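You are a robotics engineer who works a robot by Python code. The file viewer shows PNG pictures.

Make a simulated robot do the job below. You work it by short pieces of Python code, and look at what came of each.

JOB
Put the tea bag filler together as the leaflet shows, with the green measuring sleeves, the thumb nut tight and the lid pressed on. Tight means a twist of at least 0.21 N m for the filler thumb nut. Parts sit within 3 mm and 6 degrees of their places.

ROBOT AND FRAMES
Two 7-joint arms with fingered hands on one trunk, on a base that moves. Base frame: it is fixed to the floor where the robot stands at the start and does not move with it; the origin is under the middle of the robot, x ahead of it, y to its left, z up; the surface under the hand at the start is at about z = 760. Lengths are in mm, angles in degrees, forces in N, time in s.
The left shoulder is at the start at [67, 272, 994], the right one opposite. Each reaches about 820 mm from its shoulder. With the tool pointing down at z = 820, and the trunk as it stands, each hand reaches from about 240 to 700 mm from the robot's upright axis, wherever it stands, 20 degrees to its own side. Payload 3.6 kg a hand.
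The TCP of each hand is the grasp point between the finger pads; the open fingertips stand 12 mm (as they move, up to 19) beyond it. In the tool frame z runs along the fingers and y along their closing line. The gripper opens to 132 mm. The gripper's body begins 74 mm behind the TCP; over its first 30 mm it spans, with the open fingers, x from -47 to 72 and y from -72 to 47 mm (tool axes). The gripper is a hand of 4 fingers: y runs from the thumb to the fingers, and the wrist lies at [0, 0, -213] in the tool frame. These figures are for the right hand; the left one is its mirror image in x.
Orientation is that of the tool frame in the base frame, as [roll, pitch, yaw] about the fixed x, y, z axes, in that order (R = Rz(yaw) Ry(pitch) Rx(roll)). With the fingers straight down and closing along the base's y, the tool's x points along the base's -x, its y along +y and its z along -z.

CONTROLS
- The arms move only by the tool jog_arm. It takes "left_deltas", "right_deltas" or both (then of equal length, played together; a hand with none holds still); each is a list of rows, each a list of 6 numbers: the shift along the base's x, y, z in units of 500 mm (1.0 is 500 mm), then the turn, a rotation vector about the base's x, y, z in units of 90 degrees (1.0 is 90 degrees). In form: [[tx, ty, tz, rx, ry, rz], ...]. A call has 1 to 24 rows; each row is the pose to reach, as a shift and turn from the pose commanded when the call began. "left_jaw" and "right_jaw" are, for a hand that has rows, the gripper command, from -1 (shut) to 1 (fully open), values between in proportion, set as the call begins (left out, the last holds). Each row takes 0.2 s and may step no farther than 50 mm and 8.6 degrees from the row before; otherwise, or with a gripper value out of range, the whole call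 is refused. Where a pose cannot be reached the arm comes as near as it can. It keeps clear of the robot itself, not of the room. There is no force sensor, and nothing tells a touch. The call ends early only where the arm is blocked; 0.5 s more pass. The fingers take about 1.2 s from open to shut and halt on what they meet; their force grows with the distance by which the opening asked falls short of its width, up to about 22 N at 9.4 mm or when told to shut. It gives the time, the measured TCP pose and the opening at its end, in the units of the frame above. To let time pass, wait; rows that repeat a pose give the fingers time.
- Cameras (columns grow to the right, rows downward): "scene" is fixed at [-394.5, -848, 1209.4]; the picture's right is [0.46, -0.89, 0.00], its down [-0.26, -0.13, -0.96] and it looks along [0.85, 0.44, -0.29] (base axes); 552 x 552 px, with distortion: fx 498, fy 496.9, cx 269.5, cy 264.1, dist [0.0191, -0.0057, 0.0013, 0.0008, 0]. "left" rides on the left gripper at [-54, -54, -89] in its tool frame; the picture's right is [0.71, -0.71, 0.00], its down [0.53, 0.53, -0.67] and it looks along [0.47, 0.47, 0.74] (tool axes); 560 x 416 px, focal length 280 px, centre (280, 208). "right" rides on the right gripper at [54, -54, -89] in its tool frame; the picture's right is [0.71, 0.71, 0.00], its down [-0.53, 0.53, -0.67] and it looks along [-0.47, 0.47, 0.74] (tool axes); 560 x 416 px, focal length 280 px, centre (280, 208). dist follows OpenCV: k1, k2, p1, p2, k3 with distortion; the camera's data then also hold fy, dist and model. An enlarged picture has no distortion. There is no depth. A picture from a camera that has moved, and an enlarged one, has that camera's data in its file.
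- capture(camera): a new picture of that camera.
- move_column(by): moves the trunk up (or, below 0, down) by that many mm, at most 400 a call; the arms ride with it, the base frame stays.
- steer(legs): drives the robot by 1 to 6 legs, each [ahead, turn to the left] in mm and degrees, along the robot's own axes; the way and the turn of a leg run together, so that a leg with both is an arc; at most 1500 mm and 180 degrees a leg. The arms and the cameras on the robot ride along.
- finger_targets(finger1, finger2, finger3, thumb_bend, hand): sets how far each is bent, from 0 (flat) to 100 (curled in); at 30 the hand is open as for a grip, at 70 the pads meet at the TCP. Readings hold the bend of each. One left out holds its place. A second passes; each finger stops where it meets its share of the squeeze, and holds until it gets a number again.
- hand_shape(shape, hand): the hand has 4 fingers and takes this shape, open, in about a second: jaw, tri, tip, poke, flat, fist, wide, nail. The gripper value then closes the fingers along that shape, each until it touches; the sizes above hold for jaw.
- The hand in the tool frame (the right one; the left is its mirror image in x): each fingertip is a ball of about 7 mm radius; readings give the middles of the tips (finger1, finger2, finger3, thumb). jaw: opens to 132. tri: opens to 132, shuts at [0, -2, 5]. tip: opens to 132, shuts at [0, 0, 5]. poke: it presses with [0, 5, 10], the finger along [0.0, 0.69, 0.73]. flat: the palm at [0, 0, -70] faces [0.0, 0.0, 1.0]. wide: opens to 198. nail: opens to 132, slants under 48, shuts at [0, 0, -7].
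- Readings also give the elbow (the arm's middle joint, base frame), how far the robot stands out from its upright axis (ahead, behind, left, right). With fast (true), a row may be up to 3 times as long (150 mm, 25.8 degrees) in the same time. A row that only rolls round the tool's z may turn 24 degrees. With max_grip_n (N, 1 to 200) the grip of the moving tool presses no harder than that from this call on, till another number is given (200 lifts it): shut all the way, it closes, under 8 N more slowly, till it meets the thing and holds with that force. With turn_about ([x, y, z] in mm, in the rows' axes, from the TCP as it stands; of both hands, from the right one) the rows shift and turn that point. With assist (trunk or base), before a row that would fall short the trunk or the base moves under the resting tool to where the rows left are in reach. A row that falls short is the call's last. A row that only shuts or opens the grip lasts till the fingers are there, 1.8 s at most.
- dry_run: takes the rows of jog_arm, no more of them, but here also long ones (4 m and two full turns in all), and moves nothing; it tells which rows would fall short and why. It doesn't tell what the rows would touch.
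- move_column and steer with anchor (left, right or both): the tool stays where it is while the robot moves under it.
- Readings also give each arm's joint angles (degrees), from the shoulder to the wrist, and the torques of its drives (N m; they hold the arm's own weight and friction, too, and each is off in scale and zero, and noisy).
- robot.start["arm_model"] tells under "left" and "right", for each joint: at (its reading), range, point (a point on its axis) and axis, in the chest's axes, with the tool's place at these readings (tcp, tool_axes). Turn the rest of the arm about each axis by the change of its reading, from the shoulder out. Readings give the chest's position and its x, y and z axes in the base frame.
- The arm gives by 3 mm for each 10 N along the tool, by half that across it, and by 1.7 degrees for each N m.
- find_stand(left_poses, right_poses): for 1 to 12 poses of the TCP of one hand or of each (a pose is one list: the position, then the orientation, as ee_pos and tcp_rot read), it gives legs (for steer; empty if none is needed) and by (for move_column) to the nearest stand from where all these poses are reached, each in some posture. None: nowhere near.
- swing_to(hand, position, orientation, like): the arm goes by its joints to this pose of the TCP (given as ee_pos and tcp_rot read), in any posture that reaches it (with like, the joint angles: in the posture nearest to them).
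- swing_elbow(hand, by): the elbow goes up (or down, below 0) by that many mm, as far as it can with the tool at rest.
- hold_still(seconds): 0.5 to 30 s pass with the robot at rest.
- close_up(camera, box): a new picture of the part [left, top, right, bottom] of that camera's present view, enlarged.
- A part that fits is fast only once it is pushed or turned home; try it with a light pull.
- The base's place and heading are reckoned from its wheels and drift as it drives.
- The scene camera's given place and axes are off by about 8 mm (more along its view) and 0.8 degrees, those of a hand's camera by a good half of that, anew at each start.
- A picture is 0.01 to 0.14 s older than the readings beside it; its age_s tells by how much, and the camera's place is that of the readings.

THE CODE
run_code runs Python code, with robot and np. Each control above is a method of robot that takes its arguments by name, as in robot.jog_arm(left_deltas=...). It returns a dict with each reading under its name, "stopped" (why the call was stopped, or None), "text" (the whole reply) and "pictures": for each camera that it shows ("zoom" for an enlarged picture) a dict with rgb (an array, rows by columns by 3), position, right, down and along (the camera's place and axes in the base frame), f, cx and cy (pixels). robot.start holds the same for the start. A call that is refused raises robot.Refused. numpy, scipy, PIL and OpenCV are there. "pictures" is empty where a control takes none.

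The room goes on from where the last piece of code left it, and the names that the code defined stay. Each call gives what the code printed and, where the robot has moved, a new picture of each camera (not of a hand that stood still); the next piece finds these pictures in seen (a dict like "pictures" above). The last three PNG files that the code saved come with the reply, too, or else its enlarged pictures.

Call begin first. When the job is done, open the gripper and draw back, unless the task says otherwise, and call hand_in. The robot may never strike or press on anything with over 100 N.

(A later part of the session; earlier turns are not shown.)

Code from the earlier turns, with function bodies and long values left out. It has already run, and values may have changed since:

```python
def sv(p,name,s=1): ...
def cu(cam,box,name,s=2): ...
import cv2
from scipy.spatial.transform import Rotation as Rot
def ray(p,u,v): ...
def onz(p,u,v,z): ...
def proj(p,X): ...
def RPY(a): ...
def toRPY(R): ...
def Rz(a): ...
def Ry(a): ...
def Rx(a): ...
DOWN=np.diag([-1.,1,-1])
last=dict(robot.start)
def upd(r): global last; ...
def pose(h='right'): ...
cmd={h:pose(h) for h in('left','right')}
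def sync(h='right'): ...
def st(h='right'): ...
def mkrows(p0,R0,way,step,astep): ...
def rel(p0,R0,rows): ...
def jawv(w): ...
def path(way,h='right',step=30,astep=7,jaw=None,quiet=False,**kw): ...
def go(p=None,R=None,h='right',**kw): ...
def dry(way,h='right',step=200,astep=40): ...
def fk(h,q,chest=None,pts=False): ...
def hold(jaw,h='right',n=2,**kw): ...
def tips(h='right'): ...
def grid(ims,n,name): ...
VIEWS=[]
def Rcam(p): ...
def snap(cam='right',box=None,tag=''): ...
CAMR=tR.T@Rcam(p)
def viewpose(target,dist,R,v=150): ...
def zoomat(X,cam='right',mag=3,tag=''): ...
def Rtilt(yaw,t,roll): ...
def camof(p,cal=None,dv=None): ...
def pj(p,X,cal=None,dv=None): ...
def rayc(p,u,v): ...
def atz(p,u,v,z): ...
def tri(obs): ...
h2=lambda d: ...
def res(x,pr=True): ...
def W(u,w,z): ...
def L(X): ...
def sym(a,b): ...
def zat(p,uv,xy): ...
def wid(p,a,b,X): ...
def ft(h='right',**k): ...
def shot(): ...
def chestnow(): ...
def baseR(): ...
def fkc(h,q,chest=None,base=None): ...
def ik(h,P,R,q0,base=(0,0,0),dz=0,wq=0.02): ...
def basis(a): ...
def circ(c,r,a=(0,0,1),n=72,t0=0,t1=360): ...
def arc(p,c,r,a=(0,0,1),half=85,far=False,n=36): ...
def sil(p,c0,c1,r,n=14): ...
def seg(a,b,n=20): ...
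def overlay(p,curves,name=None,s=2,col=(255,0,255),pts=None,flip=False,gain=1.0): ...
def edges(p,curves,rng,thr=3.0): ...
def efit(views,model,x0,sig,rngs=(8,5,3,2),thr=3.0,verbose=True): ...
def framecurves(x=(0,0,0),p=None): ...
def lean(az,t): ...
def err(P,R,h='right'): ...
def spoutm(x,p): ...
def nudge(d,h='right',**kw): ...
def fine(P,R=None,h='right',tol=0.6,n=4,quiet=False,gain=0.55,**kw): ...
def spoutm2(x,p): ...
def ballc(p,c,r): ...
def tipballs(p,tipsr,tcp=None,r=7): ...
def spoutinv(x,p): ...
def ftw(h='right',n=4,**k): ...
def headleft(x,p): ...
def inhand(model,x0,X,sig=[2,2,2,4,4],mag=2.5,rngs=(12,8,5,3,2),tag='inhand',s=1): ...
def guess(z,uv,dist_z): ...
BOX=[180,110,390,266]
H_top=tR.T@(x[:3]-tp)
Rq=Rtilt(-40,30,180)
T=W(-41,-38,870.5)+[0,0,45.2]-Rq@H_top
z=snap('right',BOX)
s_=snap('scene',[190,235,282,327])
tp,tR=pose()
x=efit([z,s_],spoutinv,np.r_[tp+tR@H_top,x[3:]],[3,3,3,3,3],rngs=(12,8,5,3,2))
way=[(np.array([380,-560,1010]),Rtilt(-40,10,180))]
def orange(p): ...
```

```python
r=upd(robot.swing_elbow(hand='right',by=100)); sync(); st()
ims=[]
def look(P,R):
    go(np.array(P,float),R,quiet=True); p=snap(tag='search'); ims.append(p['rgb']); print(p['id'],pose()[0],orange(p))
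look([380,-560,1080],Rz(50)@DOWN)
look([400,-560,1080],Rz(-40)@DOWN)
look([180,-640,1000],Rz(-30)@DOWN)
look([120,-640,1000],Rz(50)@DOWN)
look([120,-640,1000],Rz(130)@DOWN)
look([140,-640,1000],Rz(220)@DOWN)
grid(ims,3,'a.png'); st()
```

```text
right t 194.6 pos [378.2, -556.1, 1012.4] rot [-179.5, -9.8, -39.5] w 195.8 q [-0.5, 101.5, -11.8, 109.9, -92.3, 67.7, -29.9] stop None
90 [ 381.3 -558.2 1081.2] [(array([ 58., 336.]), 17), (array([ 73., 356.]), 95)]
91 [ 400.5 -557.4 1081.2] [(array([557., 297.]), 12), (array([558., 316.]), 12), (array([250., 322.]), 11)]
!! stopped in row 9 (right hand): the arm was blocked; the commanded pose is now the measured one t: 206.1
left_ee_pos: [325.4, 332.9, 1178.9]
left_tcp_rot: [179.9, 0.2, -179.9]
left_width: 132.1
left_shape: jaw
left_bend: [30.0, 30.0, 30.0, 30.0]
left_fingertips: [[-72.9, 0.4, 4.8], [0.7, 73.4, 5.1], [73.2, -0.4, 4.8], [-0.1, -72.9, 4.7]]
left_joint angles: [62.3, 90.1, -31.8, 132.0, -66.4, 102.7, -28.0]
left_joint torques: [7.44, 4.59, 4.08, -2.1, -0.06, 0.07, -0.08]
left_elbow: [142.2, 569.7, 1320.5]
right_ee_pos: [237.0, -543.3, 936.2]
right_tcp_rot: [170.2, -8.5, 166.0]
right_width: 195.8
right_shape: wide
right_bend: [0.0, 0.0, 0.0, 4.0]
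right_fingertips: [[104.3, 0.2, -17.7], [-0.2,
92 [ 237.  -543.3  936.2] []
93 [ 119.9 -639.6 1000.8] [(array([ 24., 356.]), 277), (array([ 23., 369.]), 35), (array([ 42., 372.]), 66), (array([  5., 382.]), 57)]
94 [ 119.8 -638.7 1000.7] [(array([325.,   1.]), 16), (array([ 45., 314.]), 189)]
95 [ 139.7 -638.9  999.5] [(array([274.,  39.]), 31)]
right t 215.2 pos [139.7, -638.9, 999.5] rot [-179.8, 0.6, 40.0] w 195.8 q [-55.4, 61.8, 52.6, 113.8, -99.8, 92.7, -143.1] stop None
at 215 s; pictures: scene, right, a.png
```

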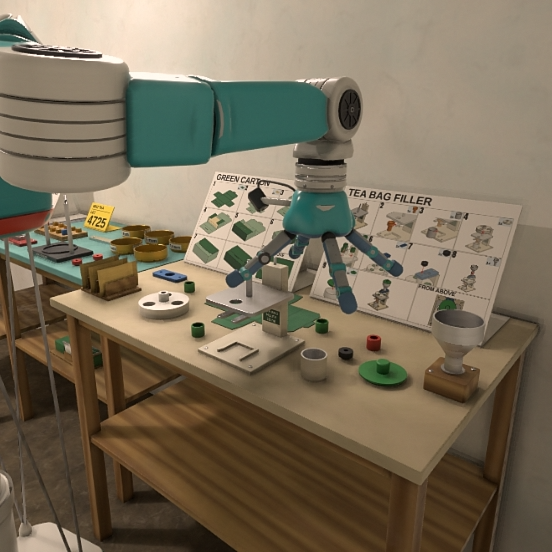

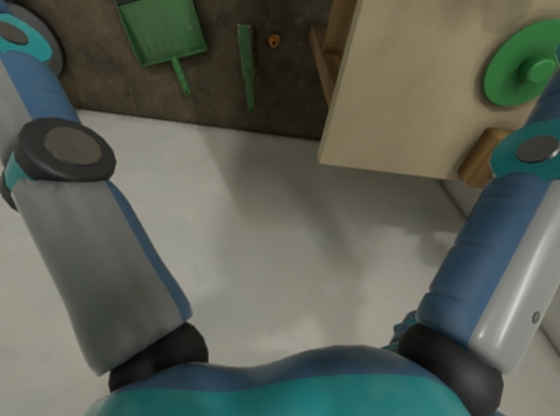

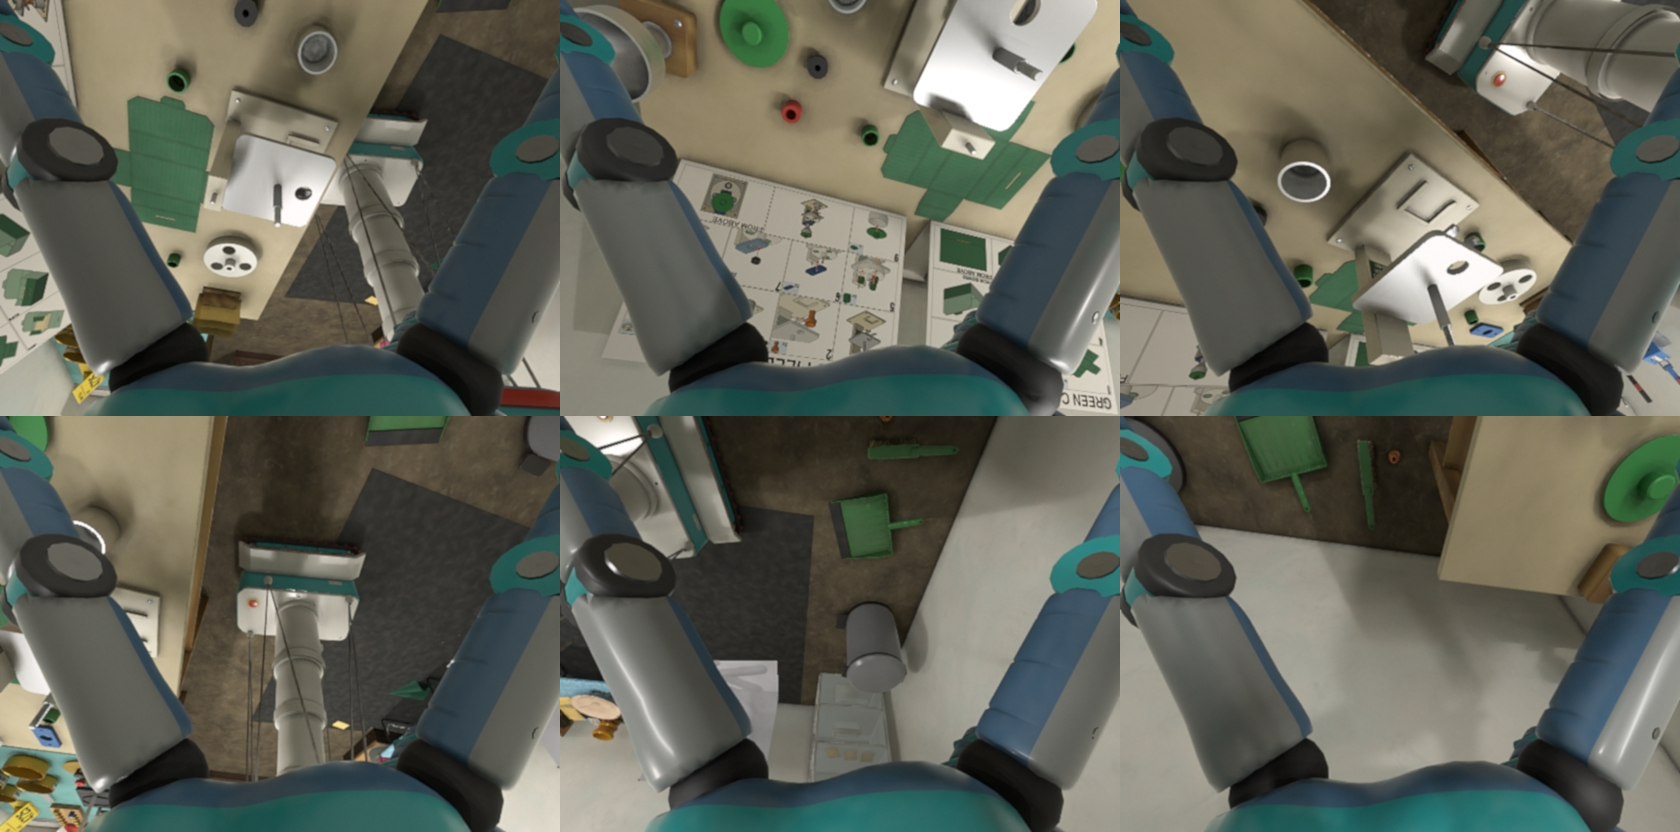

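```python
p=VIEWS[95]; 
SF=atz(p,274,40,18); print('spout',SF,tri([(p,(274,40)),(VIEWS[94],(326,0))]))
for n,uv in dict(brush1=(243,25),brush2=(252,108),brushmid=(256,50),pan1=(205,50),panh=(187,95),wall1=(100,112),wall2=(315,140),leg=(312,28)).items(): print(n,atz(p,*uv,0))
print('table corner',atz(p,319,162,759),atz(p,355,10,759))
q=VIEWS[93]
for n,uv in dict(baseFR=(240,127),baseBR=(363,131),mat=(372,51)).items(): print(n,atz(q,*uv,30))
z=snap('right',[227,5,321,75]); sv(z,'a.png',1.3)
z2=snap('right',[180,0,400,163]); sv(z2,'b.png',1.5)
print(last['text'][-700:])
```

```text
spout [  91.29 -767.92   18.  ] [  89.25 -769.03   21.12]
brush1 [  -7.84 -720.      0.  ]
brush2 [  -19.91 -1000.08     0.  ]
brushmid [  24.83 -796.73    0.  ]
pan1 [-153.2 -782.6    0. ]
panh [-263.81 -929.88    0.  ]
wall1 [-638.23 -969.18    0.  ]
wall2 [  230.27 -1160.2      0.  ]
leg [ 219.77 -746.76    0.  ]
table corner [ 175.58 -777.7   759.  ] [ 208.61 -605.68  759.  ]
baseFR [ 248.07 -188.22   30.  ]
baseBR [-254.03 -217.5    30.  ]
mat [-199.8  -506.67   30.  ]
5]
right_tcp_rot: [-179.8, 0.6, 40.0]
right_width: 195.8
right_shape: wide
right_bend: [0.0, 0.0, 0.0, 4.0]
right_fingertips: [[104.3, 0.2, -17.7], [-0.2, 104.0, -18.2], [-104.1, 0.8, -17.3], [0.0, -104.1, -18.0]]
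right_joint angles: [-55.4, 61.8, 52.6, 113.8, -99.8, 92.7, -143.1]
right_joint torques: [-3.23, 7.56, 5.52, 1.29, 0.03, 0.07, 0.1]
right_elbow: [-156.2, -547.3, 1204.8]
right joints allow a turn about the tool's z of: [320.0, -30.0]
trunk travel left (down, up): [-526.0, 149.0]
robot x, y, heading: [-1.2, 3.1, 0.0]
stands out: [407.0, 257.0, 631.0, 731.0]
chest position: [25.5, -1.1, 1251.5]
chest axes: [[0.9997, 0.0001, -0.0259], [-0.0001, 1.0, 0.0014], [0.0259, -0.0014, 0.9997]]
at 215 s; pictures: a.png, b.png
```

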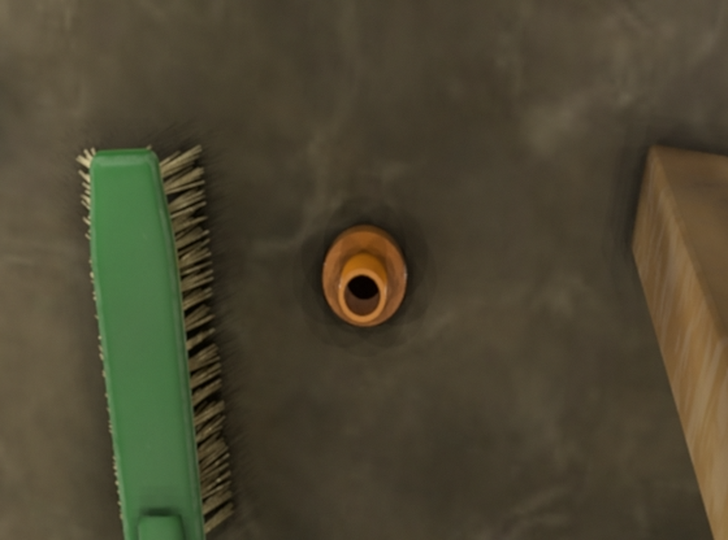

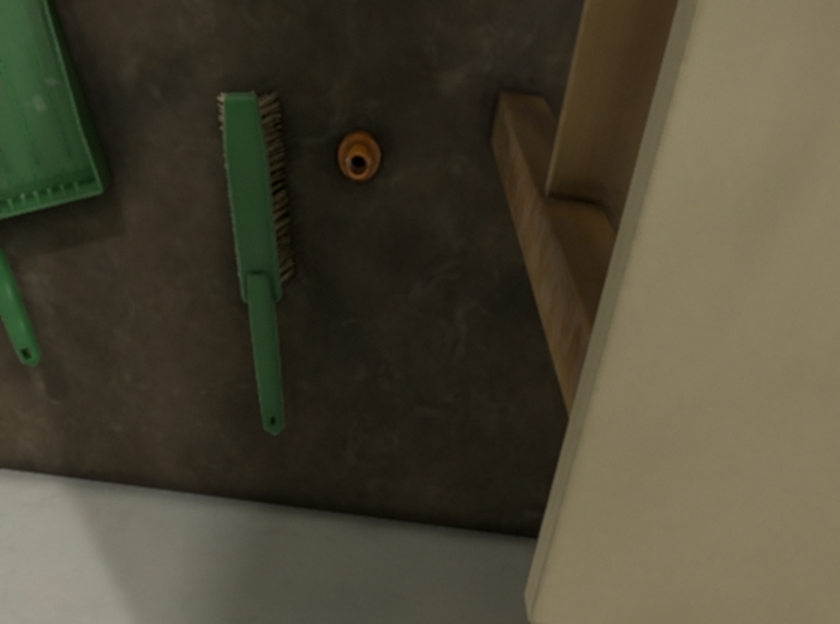

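```python
SF=atz(z,363/1.3,295/1.3,44); print(SF)
p=VIEWS[94]
for uv in((270,87),(283,142),(333,137),(325,77)): print('pan',atz(p,*uv,5))
for uv in((180,125),(137,140),(128,0)): print('base',atz(p,*uv,60))
print(robot.find_stand(right_poses=[[90,-768,38,180,0,180],[90,-768,150,180,0,180]])['text'])
upd(robot.hand_shape(shape='jaw',hand='right'))
CH0=chestnow()
for q0 in([20,50,-20,120,-100,90,100],[60,50,-70,120,-100,80,130]):
    print(ik('right',np.array([330,-420,1020.]),Rz(45)@DOWN,np.array(q0,float),wq=0.02))
print(robot.dry_run(right_deltas=[[0,0,0,0,0,0]])['text'])
```

```text
[  91.22 -772.04   44.  ]
pan [-163.24 -569.97    5.  ]
pan [-396.52 -601.8     5.  ]
pan [-389.73 -815.84    5.  ]
pan [-143.93 -775.54    5.  ]
base [-260.62 -205.78   60.  ]
base [-310.36   -9.34   60.  ]
base [ 138.71 -177.72   60.  ]
legs: [[0.0, 78.7], [-382.4, 0.0], [0.0, -78.7]]
by: -500.0
(array([ 15.71,  97.54, -21.46, 130.5 , -89.12,  78.97,  87.71]), np.float64(0.03280821135842799), array([ 102.38, -590.38, 1287.57]))
(array([ 24.78, 101.04, -32.78, 131.04, -87.85,  74.81,  87.66]), np.float64(0.005386483584732666), array([ 105.6 , -587.1 , 1307.32]))
every row is in reach
right fingertips at the last pose, as now bent (base frame): [[194.0, -595.0, 992.0], [185.0, -693.0, 992.0], [83.0, -687.0, 996.0], [93.0, -584.0, 996.0]]
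at 216 s; pictures: scene, right
```

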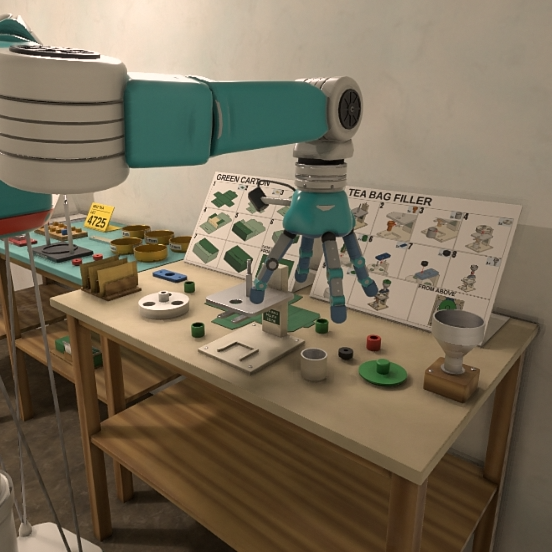

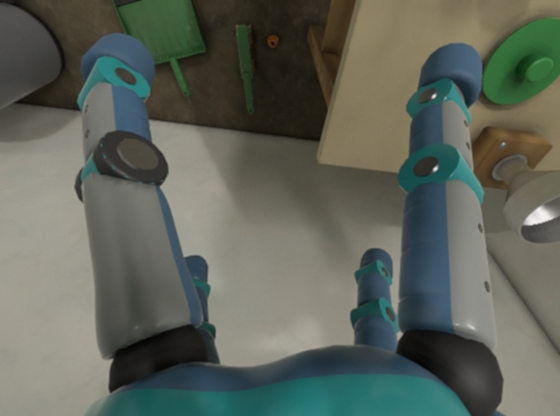

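```python
r=upd(robot.steer(legs=[[-287,0]])); print(r['stopped'],last['robot x, y, heading']); sync(); sync('left')
b=last['robot x, y, heading']; B=np.array([b[0],b[1],0])
P=B+[300,-400,880]; R=Rz(45)@DOWN
q,e,el=ik('right',P-B,R,np.array([40,50,-50,110,-100,60,100.]),wq=0.02); print(q,e,el)
r=upd(robot.swing_to(hand='right',position=list(map(float,P)),orientation=list(map(float,toRPY(R))),like=list(map(float,q)))); sync(); st(); print(last['right_elbow'],last['stands out'])
```

```text
None [-288.4, -2.8, 0.4]
[  20.8    86.88  -52.38  129.4  -114.85   65.84   97.47] 0.005589523127047187 [ 121.97 -588.28 1222.04]
right t 224.3 pos [11.1, -402.3, 880.7] rot [179.9, 0.0, -135.0] w 131.7 q [22.1, 81.9, -50.6, 123.2, -112.7, 69.5, 93.4] stop None
[-185.1, -584.3, 1204.6] [406.0, 250.0, 628.0, 649.0]
at 224 s; pictures: scene, right, left
```

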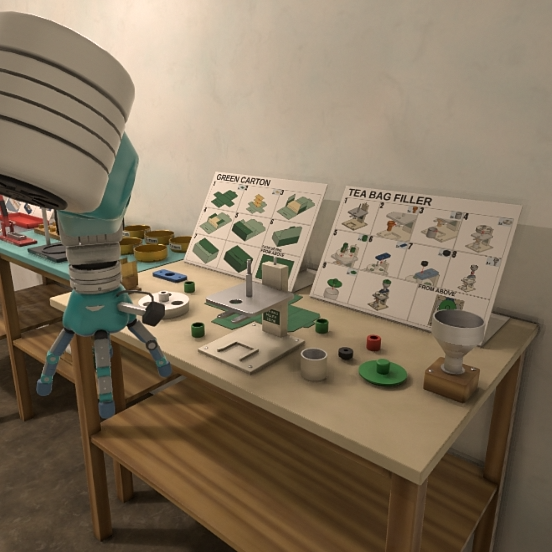

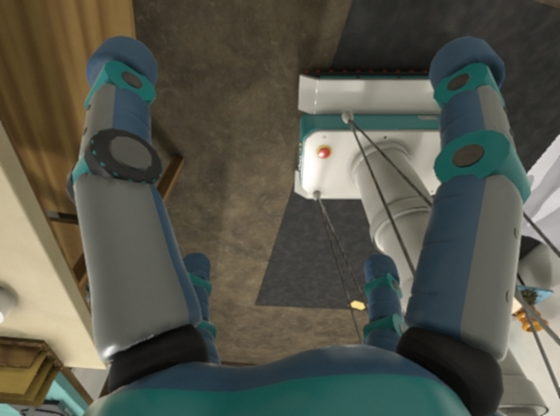

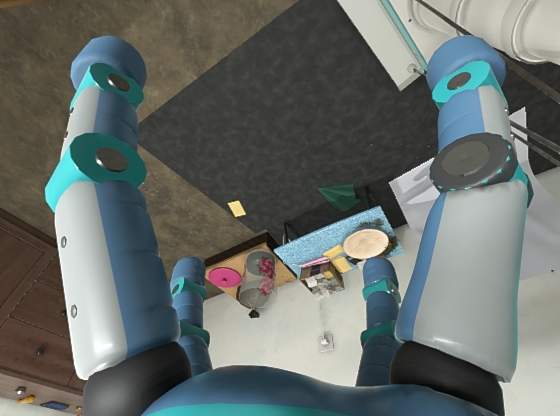

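```python
def Bv(v):
    b=last['robot x, y, heading']; return np.array([b[0],b[1],0])+Rz(b[2])@np.array(v,float)
def slowpath(way,h='right',step=20,astep=5,chunk=6,**kw):
    rows=mkrows(*cmd[h],way,step,astep)
    while rows:
        ch,rows=rows[:chunk],rows[chunk:]
        t0=last['t']; r=path(ch,h,step=step*1.01,astep=astep*1.01,quiet=True,**kw)
        if r['stopped'] or 'short' in r['text']: st(h); return False
        if last['t']-t0>0.2*len(ch)+1.2: print('slow',last['t']-t0,last[h+'_joint angles'])
    st(h); return True
slowpath([(Bv([300,-420,780]),Rz(45)@DOWN),(Bv([150,-500,760]),Rz(45)@DOWN)])
slowpath([(Bv([320,380,900]),DOWN),(Bv([180,480,850]),DOWN)],h='left')
r=upd(robot.move_column(by=-300)); r=upd(robot.move_column(by=-222)); sync(); sync('left'); print(r['text'])
```

```text
right t 228.5 pos [-134.3, -502.2, 759.5] rot [179.9, 0.0, -135.0] w 131.7 q [-5.1, 87.5, -57.4, 113.3, -130.1, 37.0, 88.7] stop None
slow 2.4000000000000057 [45.7, 87.4, -39.5, 132.4, -85.8, 90.1, -33.6]
left t 236.1 pos [-112.7, 473.5, 849.8] rot [179.8, 0.0, -179.9] w 132.1 q [1.7, 100.8, -56.2, 128.8, -122.7, 42.1, -41.7] stop None
t: 244.1
left_ee_pos: [-119.3, 474.3, 324.0]
left_tcp_rot: [179.9, -2.1, -180.0]
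left_width: 132.1
left_shape: jaw
left_bend: [30.0, 30.0, 30.0, 30.0]
left_fingertips: [[-72.9, 0.4, 4.8], [0.7, 73.4, 5.1], [73.2, -0.4, 4.8], [-0.1, -72.9, 4.7]]
left_joint angles: [-6.9, 114.5, -47.7, 136.6, -163.7, 26.0, -0.2]
left_joint torques: [0.3, 7.65, 0.5, 1.7, 0.05, -0.02, -0.06]
left_elbow: [-109.0, 573.8, 807.2]
right_ee_pos: [-133.5, -503.8, 237.8]
right_tcp_rot: [-179.8, -0.2, -134.9]
right_width: 131.7
right_shape: jaw
right_bend: [30.0, 30.0, 30.0, 30.0]
right_fingertips: [[73.5, -0.3, 4.7], [-0.4, 73.1, 3.9], [-73.6, -0.1, 5.0], [-0.7, -73.3, 5.3]]
right_joint angles: [-32.5, 52.5, 6.2, 118.6, -135.6, 54.4, 56.8]
right_joint torques: [-5.19, 5.57, 3.0, 2.45, -0.09, -0.03, 0.09]
right_elbow: [-355.3, -528.8, 634.7]
trunk travel left (down, up): [-4.0, 671.0]
robot x, y, heading: [-288.3, -2.8, 0.4]
stands out: [254.0, 258.0, 648.0, 607.0]
chest position: [-191.4, -2.1, 731.9]
chest axes: [[0.8863, 0.0027, -0.463], [-0.003, 1.0, 0.0], [0.463, 0.0014, 0.8863]]
at 244 s; pictures: scene, right, left
```

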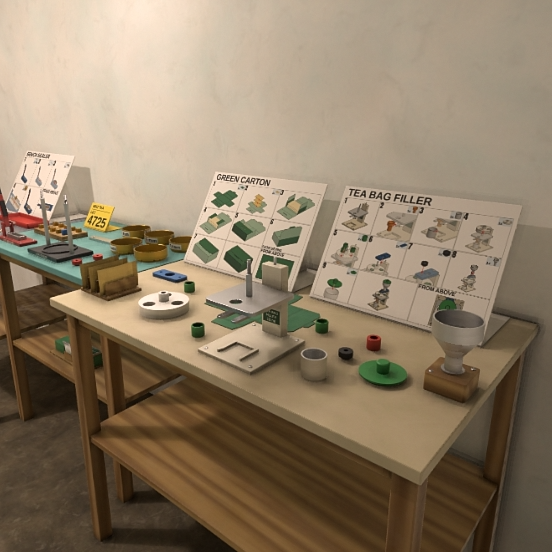

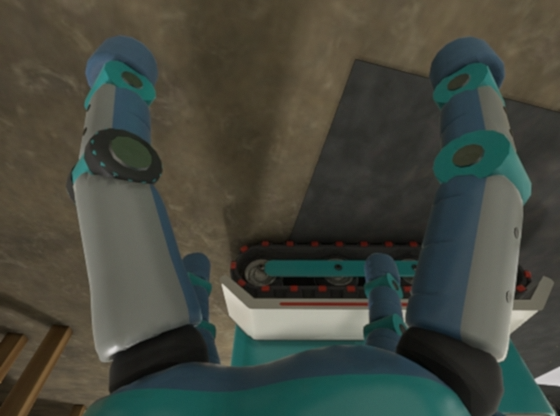

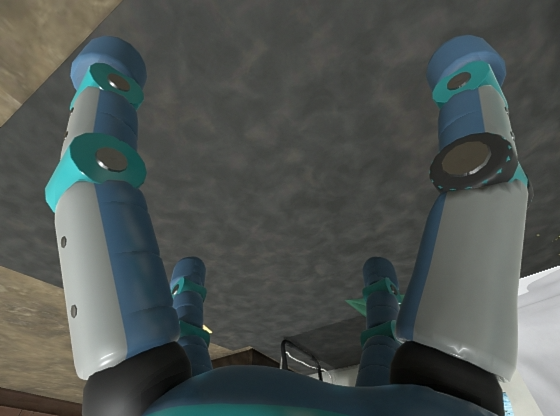

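```python
for y in(-480,-520,-560,-590):
    print(y,end=' '); r=robot.dry_run(right_deltas=rel(*cmd['right'],mkrows(*cmd['right'],[(Bv([150,y,200]),cmd['right'][1]),(Bv([150,y,33]),cmd['right'][1])],40,10))); print(r['text'].split('\n')[0][:160])
```

```text
-480 every row is in reach
-520 every row is in reach
-560 every row is in reach
-590 every row is in reach
at 244 s; pictures: scene
```

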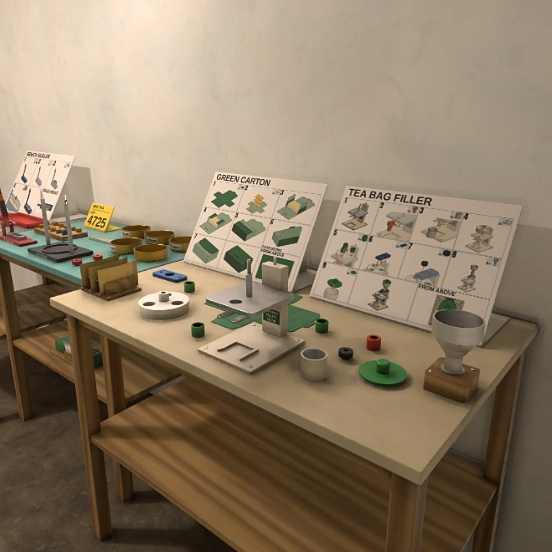

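```python
hold(jawv(50))
r=upd(robot.move_column(by=300)); r=upd(robot.move_column(by=300)); sync(); sync('left'); st(); st('left')
slowpath([(Bv([100,-500,cmd['right'][0][2]]),Rz(45)@DOWN)],step=10)
slowpath([(Bv([170,477,1010]),DOWN)],h='left',step=10)
r=upd(robot.steer(legs=[[0,-45.4],[322,0],[0,45]])); print(r['stopped'],last['robot x, y, heading']); sync(); sync('left'); st()
```

```text
right t 254.6 pos [-134.2, -502.6, 836.9] rot [-179.8, -0.2, -134.9] w 49.9 q [-34.0, 50.6, -0.9, 111.6, -134.8, 71.1, 52.7] stop None
left t 254.6 pos [-119.6, 473.6, 923.0] rot [179.8, -2.0, -180.0] w 132.1 q [-11.2, 97.3, -41.2, 127.4, -119.5, 47.0, -46.5] stop None
right t 256.3 pos [-185.4, -502.5, 837.5] rot [179.8, 0.4, -134.9] w 49.9 q [-43.8, 50.2, 1.7, 114.8, -134.7, 65.6, 50.5] stop None
left t 258.9 pos [-121.6, 475.4, 1011.1] rot [179.9, -0.3, -179.9] w 132.1 q [-11.8, 122.0, -41.0, 137.9, -107.9, 31.6, -45.2] stop None
None [-67.3, -243.1, -1.0]
right t 265.9 pos [26.7, -745.8, 836.5] rot [179.7, 0.2, -136.3] w 49.9 q [-47.2, 49.7, 2.8, 116.2, -135.5, 63.2, 49.9] stop None
at 266 s; pictures: scene, right, left
```

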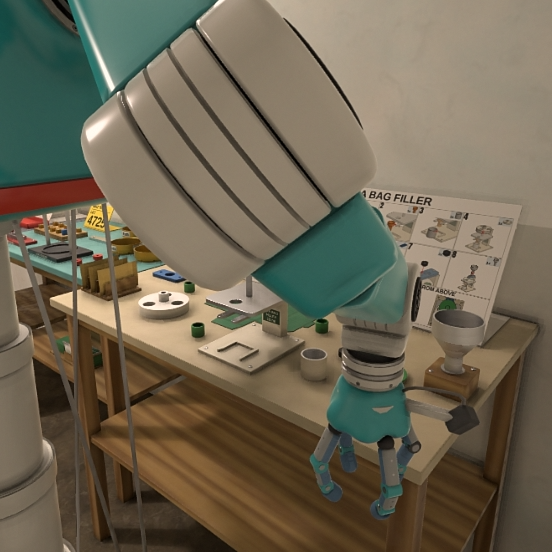

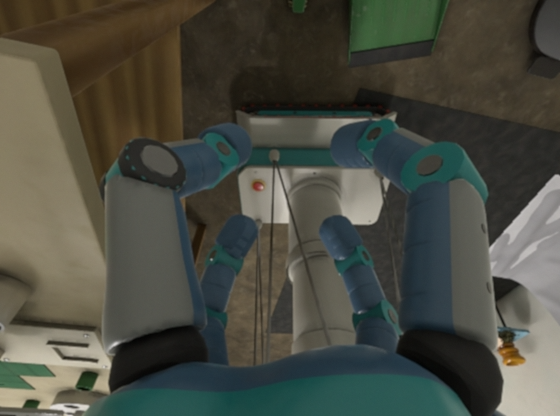

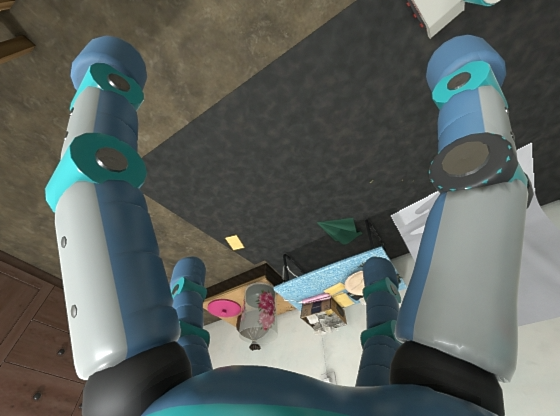

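```python
p=snap(); print('corner',atz(p,55,44,759),'edge',atz(p,93,290,759),'pan',atz(p,350,66,5))
for by in(-250,-200,-148):
    r=upd(robot.move_column(by=by)); sync(); sync('left'); print(r['stopped'],last['right_ee_pos'],last['right_elbow'],last['left_ee_pos'],last['chest position'],last['stands out'])
    if r['stopped']: break
```

```text
corner [ 150.05 -791.69  759.  ] edge [ 242.2  -552.55  759.  ] pan [-176.77 -572.11    5.  ]
None [28.5, -743.8, 588.1] [-242.2, -732.5, 942.2] [113.4, 231.1, 760.3] [-33.0, -244.7, 1078.1] [262.0, 259.0, 618.0, 608.0]
None [26.8, -744.7, 387.4] [-229.7, -710.0, 750.1] [113.5, 231.2, 558.9] [0.9, -245.2, 877.2] [262.0, 259.0, 600.0, 608.0]
None [26.5, -742.9, 239.5] [-212.3, -679.9, 619.1] [84.7, 232.5, 395.3] [44.7, -246.0, 730.3] [315.0, 259.0, 593.0, 607.0]
at 275 s; pictures: scene, right, left
```

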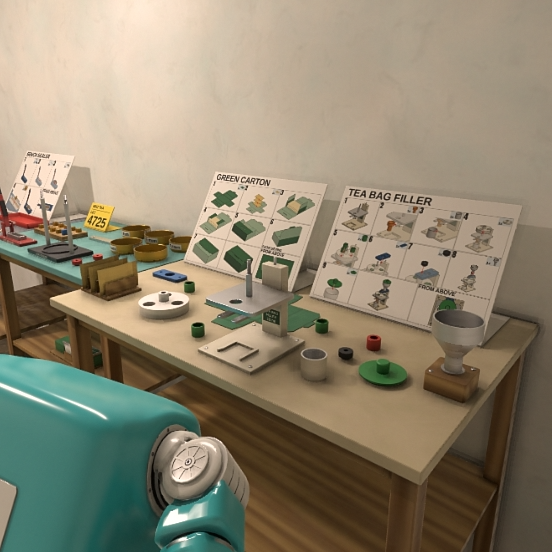

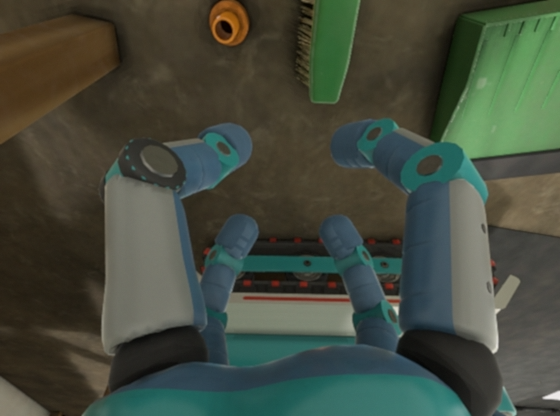

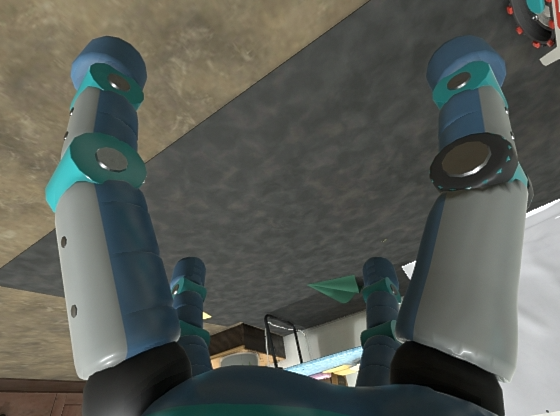

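```python
p=snap(); c=atz(p,225,27,44); print(c,'brush',atz(p,300,50,10),'leg',atz(p,120,60,0))
Rv=Rz(45)@DOWN
slowpath([(c+[0,0,130],Rv),(c+[0,0,45],Rv)],step=15)
p,z=zoomat(c,mag=2.5,tag='floor')
def blob(z):
    hsv=cv2.cvtColor(z['rgb'].astype('uint8'),cv2.COLOR_RGB2HSV); return ((hsv[...,0]>=7)&(hsv[...,0]<=22)&(hsv[...,1]>170))
def multifit(views,model,x0,sig,spread=(4,4,0),n=1,**k):
    best=None
    for dx in range(-n,n+1):
        for dy in range(-n,n+1):
            xs=np.array(x0,float); xs[0]+=dx*spread[0]; xs[1]+=dy*spread[1]
            x=efit(views,model,xs,sig,verbose=False,**k); sc=score(views,model,x)
            if best is None or sc>best[0]: best=(sc,x)
    print('fit',best[1],'score %.2f'%best[0]); return best[1]
def score(views,model,x):
    s=[]
    for p in views:
        Q,N,w=edges(p,model(x,p),2); r=((pj(p,np.vstack(model(x,p)))-Q)*N).sum(1); s.append(w*np.exp(-r**2/1.5))
    return np.concatenate(s).mean()
x=multifit([z],spoutinv,np.r_[c,0,0],[4,4,3,.01,.01],rngs=(12,8,5,3,2)); overlay(z,spoutinv(x,z),'a.png',s=1.3)
```

```text
[  80.3  -778.27   44.  ] brush [  12.23 -751.61   10.  ] leg [ 206.22 -743.19    0.  ]
right t 279.0 pos [81.2, -778.7, 89.4] rot [-179.9, 0.0, -134.8] w 49.9 q [-12.0, 32.5, 7.1, 82.6, -136.7, 48.7, 25.8] stop None
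fit [  80.1  -776.31   44.      0.     -0.  ] score 0.78
at 279 s; pictures: scene, right, a.png
```

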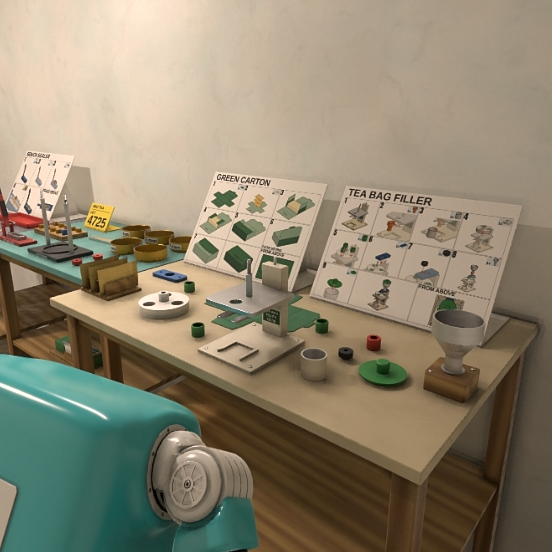

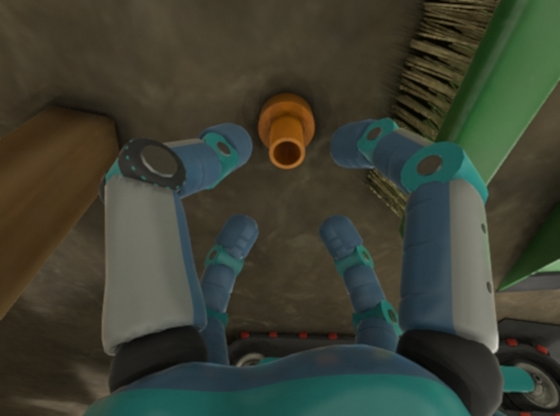

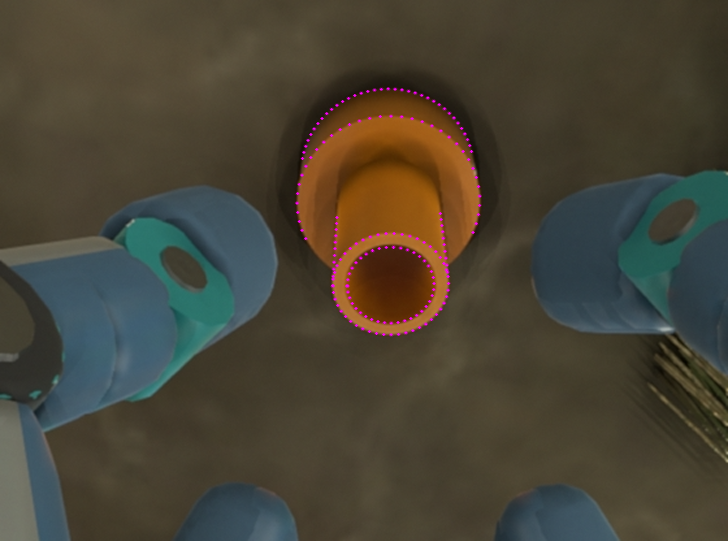

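```python
SF=x[:3].copy()
hold(jawv(34))
go(SF+[0,0,10],Rv,step=12,quiet=True); go(SF+[0,0,-9],Rv,step=6)
def relfit(model,x0,sig=[3,3,3,.01,.01],box=None,n=1,s=1):
    z=snap('right',BOX if box is None else box); x=multifit([z],model,x0,sig,spread=(2.5,2.5,0),n=n,rngs=(12,8,5,3,2)); tp,tR=pose()
    a=np.array([x[3],x[4],57.3]); a/=np.linalg.norm(a)
    print('   tool',tR.T@(x[:3]-tp),'axis in tool',tR.T@a*57.3,'rel',x[:3]-tp); return x,overlay(z,model(x,z),s=s)
BOX=[180,110,390,266]
x,a=relfit(spoutinv,np.r_[SF,0,0]); ims=[a]
e=x[:3]-pose()[0]; e[2]=0
if np.linalg.norm(e)>0.8: nudge(e); x,a=relfit(spoutinv,x); ims=[a]
hold(jawv(16),max_grip_n=200); tips()
x,a=relfit(spoutinv,x,sig=[3,3,3,6,6],n=0); ims.append(a)
upd(robot.hold_still(seconds=3)); tips()
x,a=relfit(spoutinv,x,sig=[3,3,3,6,6],n=0); ims.append(a)
grid(ims,3,'a.png')
```

```text
right t 283.0 pos [80.5, -778.6, 36.8] rot [-179.9, 0.0, -134.8] w 33.8 q [-3.8, 30.2, 3.9, 66.5, -134.8, 41.3, 19.4] stop None
fit [  81.11 -776.87   43.71    0.     -0.  ] score 0.61
   tool [-1.66  0.77 -6.91] axis in tool [  0.   -0.1 -57.3] rel [0.61 1.73 6.91]
fit [  79.78 -775.37   43.78    0.     -0.  ] score 0.63
   tool [-0.02  1.87 -8.88] axis in tool [ -0.1  -0.  -57.3] rel [-1.32  1.33  8.88]
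jaw w 18.1 bend [66.0, 66.0, 66.0, 65.0] tips [[13.9, 0.4, 4.7], [0.0, 14.2, 3.5], [-14.0, 0.3, 3.7], [-0.2, -13.5, 4.8]]
fit [  79.75 -775.37   45.16    1.34   -0.76] score 0.61
   tool [ -0.13   2.32 -10.16] axis in tool [ -0.4   -1.49 -57.28] rel [-1.55  1.73 10.16]
jaw w 19.0 bend [66.0, 66.0, 66.0, 65.0] tips [[13.9, 0.4, 4.7], [-0.1, 15.2, 4.0], [-14.0, 0.2, 5.2], [0.3, -13.8, 4.0]]
fit [  79.38 -775.     44.98    0.49    0.19] score 0.58
   tool [-0.07  2.77 -9.98] axis in tool [ -0.47  -0.22 -57.3 ] rel [-1.92  2.    9.98]
at 288 s; pictures: scene, right, a.png
```

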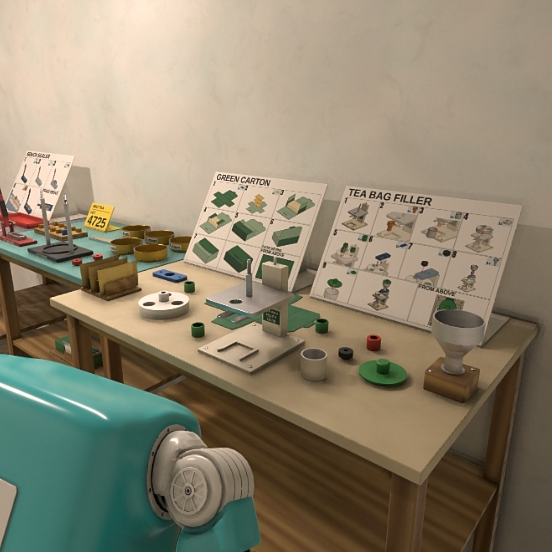

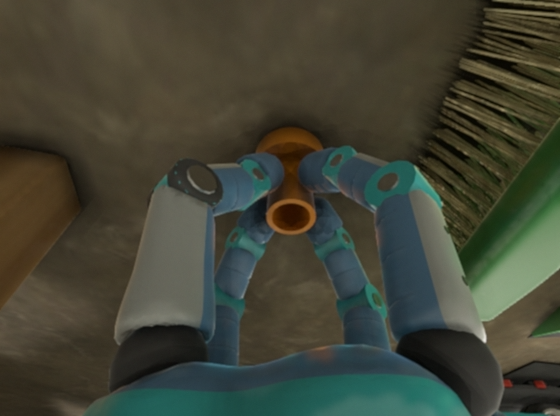

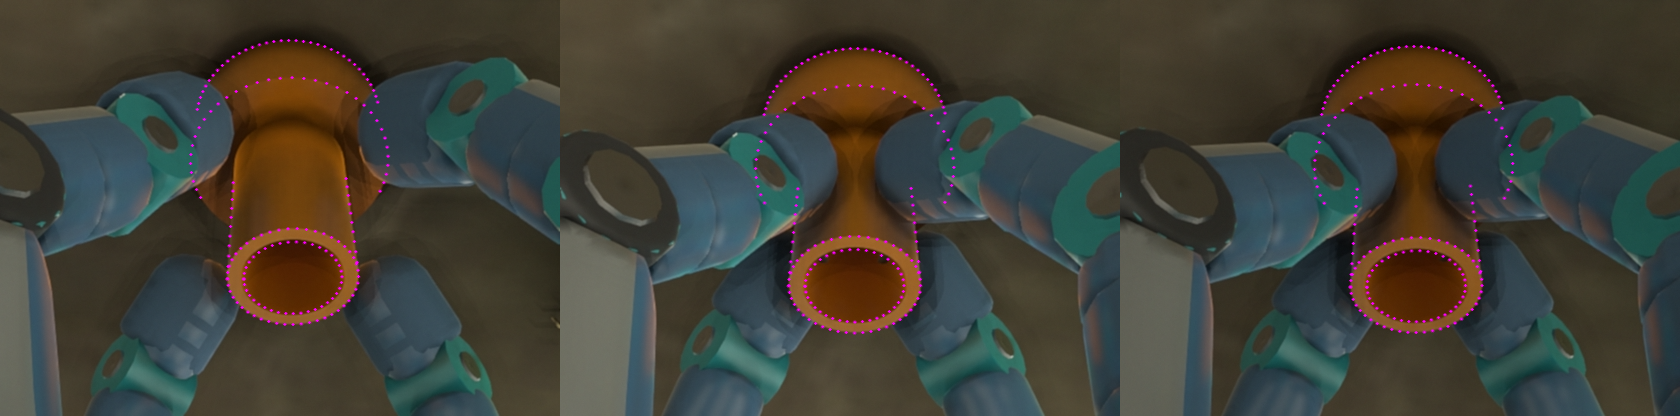

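```python
D=np.array([np.r_[v['tcp'][1].T@(v['position']-v['tcp'][0]),np.degrees(Rot.from_matrix(CAMR.T@v['tcp'][1].T@Rcam(v)).as_rotvec())] for v in VIEWS if v['cam']=='right'])
print(D.mean(0),D.std(0)); print(D[-6:])
nudge([0,0,6],step=3); tips(); ims=[snap('right',BOX)['rgb']]
P0=cmd['right'][0].copy()
path([(P0+[10,0,0],Rv),(P0+[-10,0,0],Rv),(P0+[0,15,0],Rv),(P0+[0,-15,0],Rv),(P0,Rv)],step=30); tips(); ims.append(snap('right',BOX)['rgb'])
upd(robot.hold_still(seconds=5)); tips(); ims.append(snap('right',BOX)['rgb'])
grid(ims,3,'a.png')
```

```text
[ 53.41 -53.18 -89.13  -0.02  -0.05   0.18] [0.85 0.89 0.65 0.08 0.08 0.08]
[[ 55.62 -53.7  -89.11  -0.06   0.02   0.25]
 [ 55.62 -53.7  -89.11  -0.06   0.02   0.25]
 [ 54.   -53.92 -87.81  -0.06  -0.03   0.28]
 [ 53.39 -51.53 -89.29   0.08   0.06   0.2 ]
 [ 53.73 -51.34 -89.2    0.04  -0.12   0.27]
 [ 53.8  -51.27 -89.2    0.04  -0.12   0.28]]
jaw w 19.0 bend [66.0, 66.0, 66.0, 65.0] tips [[13.9, 0.4, 4.7], [-0.1, 15.2, 4.0], [-14.0, 0.2, 5.2], [0.3, -13.8, 4.0]]
right t 290.3 pos [81.0, -776.4, 42.8] rot [180.0, 0.0, -134.9] w 19.0 q [-4.7, 29.6, 5.1, 68.9, -136.1, 42.9, 20.2] stop None
jaw w 19.0 bend [66.0, 66.0, 66.0, 65.0] tips [[13.9, 0.4, 4.7], [-0.1, 15.2, 4.0], [-14.0, 0.2, 5.2], [0.3, -13.8, 4.0]]
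jaw w 18.9 bend [66.0, 66.0, 66.0, 65.0] tips [[13.9, 0.4, 4.7], [-0.1, 15.2, 4.0], [-14.6, -0.4, 4.5], [0.3, -13.8, 4.0]]
at 295 s; pictures: scene, right, a.png
```

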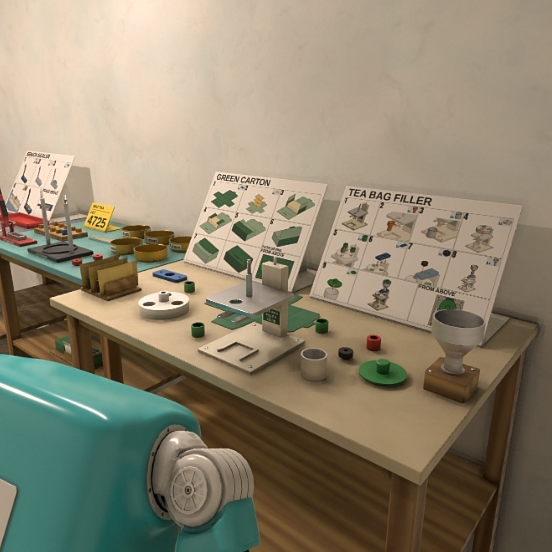

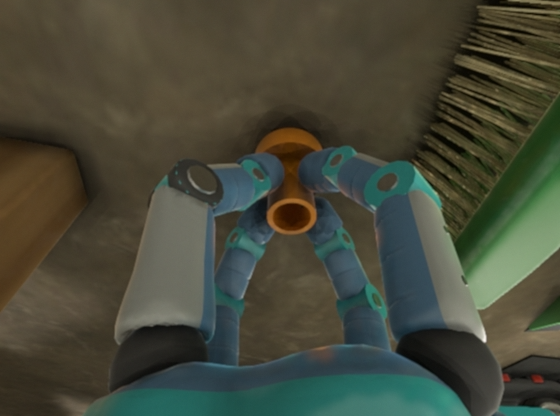

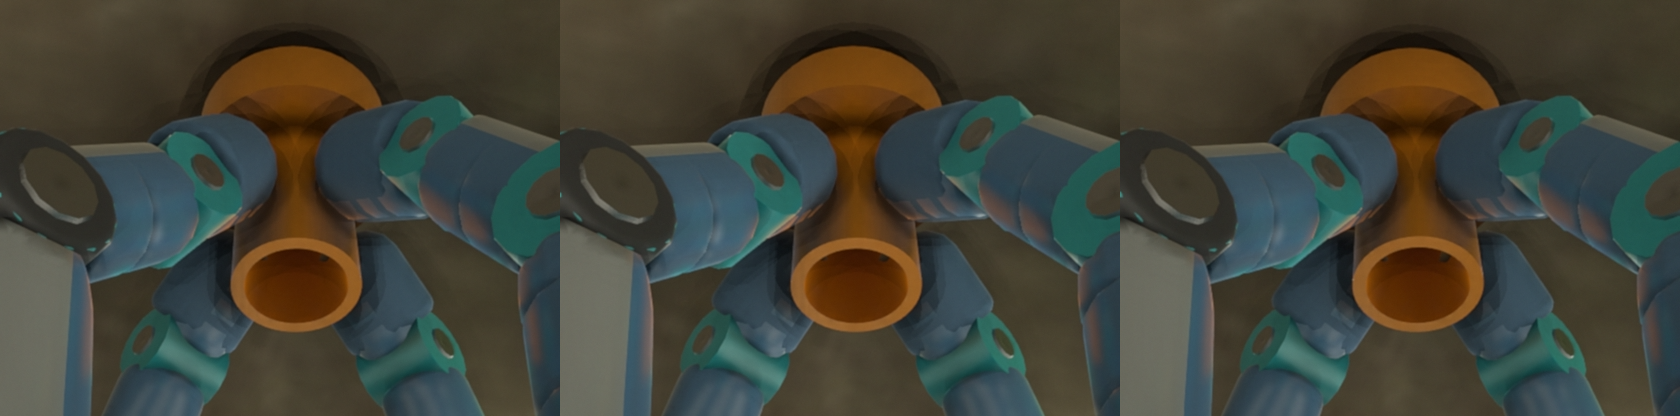

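```python
CAMP=D.mean(0)[:3].copy(); CAMR=CAMR@Rot.from_rotvec(np.radians(D.mean(0)[3:])).as_matrix()
def toolof(p):
    U,_,Vt=np.linalg.svd(Rcam(p)); R=U@Vt@CAMR.T; return np.array(p['position'])-R@CAMP,R
ims=[]
slowpath([(P0+[0,0,80],Rv),(np.array([30,-745,238.]),Rv)],step=12); tips(); ims.append(snap('right',BOX)['rgb'])
for by in(200,200,200):
    if last['right_width']<17.2: print('grip changed'); break
    r=upd(robot.move_column(by=by)); sync(); sync('left'); print(r['stopped'],last['right_ee_pos'],last['right_joint angles']); tips()
ims.append(snap('right',BOX)['rgb']); grid(ims,2,'a.png'); print(last['chest position'],last['trunk travel left (down, up)'])
```

```text
right t 299.9 pos [30.5, -746.8, 238.7] rot [180.0, 0.0, -134.9] w 18.9 q [-38.0, 33.3, 17.0, 119.5, -135.9, 58.9, 35.2] stop None
jaw w 18.9 bend [66.0, 66.0, 66.0, 65.0] tips [[13.9, 0.4, 4.7], [-0.1, 15.2, 4.0], [-14.6, -0.4, 4.5], [0.3, -13.8, 4.0]]
None [31.3, -746.7, 438.8] [-42.0, 35.0, 14.5, 117.7, -137.6, 69.0, 36.2]
jaw w 19.3 bend [66.0, 66.0, 66.0, 64.0] tips [[13.9, 0.4, 4.7], [-0.6, 13.6, 4.3], [-14.6, -0.4, 4.5], [0.3, -13.8, 4.0]]
None [30.8, -746.8, 638.7] [-44.8, 39.6, 10.4, 116.7, -137.5, 70.7, 40.0]
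jaw w 18.0 bend [66.0, 66.0, 66.0, 65.0] tips [[13.9, 0.4, 4.7], [-0.6, 13.6, 4.3], [-14.6, -0.4, 4.5], [0.3, -13.8, 4.0]]
None [31.2, -748.2, 837.9] [-46.1, 43.3, 7.6, 116.2, -136.6, 68.8, 42.9]
jaw w 19.1 bend [66.0, 66.0, 66.0, 64.0] tips [[15.5, 0.6, 4.2], [0.1, 15.6, 3.6], [-14.6, -0.4, 4.5], [0.3, -13.8, 4.0]]
[-41.2, -246.3, 1329.5] [-607.0, 69.0]
at 309 s; pictures: scene, right, left, a.png
```

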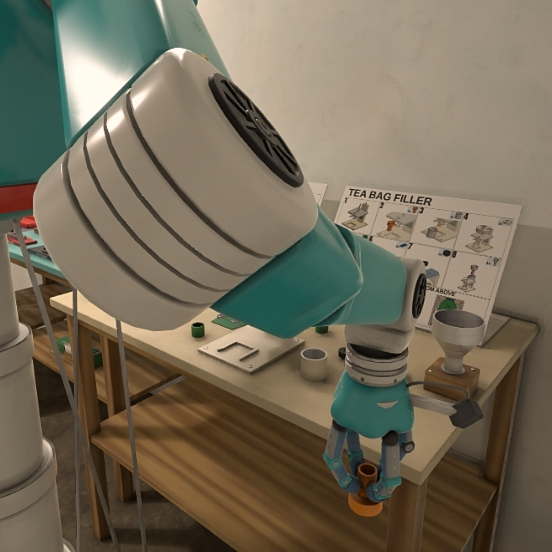

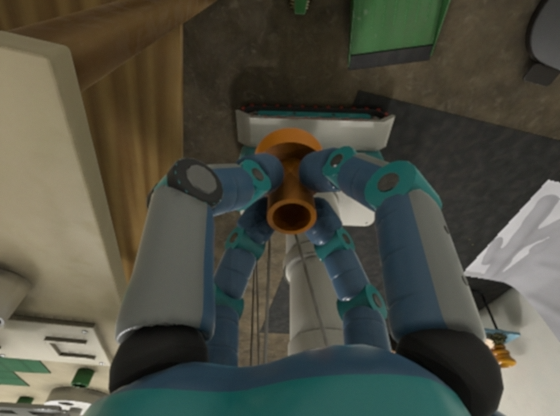

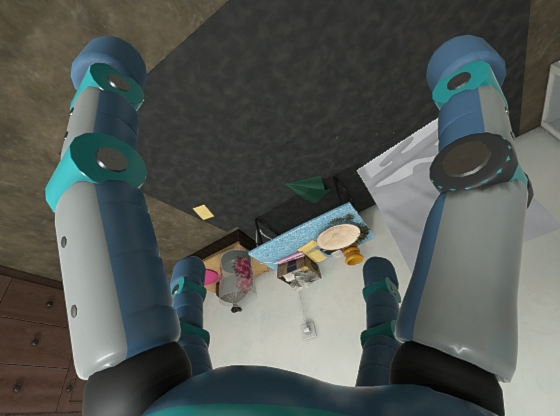

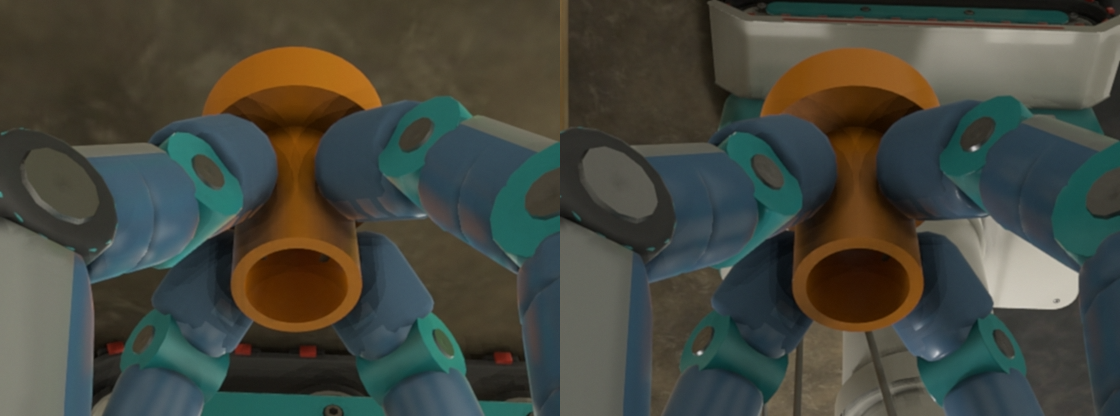

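```python
slowpath([(np.array([100,-700,880.]),Rv),(np.array([270,-620,900.]),Rv),(np.array([290,-560,960.]),Rv)],step=12); tips()
p=snap(tag='reg'); z=snap('right',[0,20,280,228],tag='reg')
overlay(z,framecurves(),'a.png',s=2)
```

```text
slow 2.5 [-38.8, 44.1, 5.1, 124.0, -138.8, 79.9, 52.5]
right t 319.9 pos [288.3, -559.2, 960.2] rot [-179.9, 0.0, -134.9] w 18.6 q [17.2, 49.6, -29.4, 121.1, -128.0, 101.7, 91.8] stop None
jaw w 18.6 bend [66.0, 66.0, 66.0, 65.0] tips [[14.1, 0.4, 3.9], [0.1, 15.6, 3.6], [-14.6, -0.4, 4.5], [0.3, -13.8, 4.0]]
at 320 s; pictures: scene, right, a.png
```

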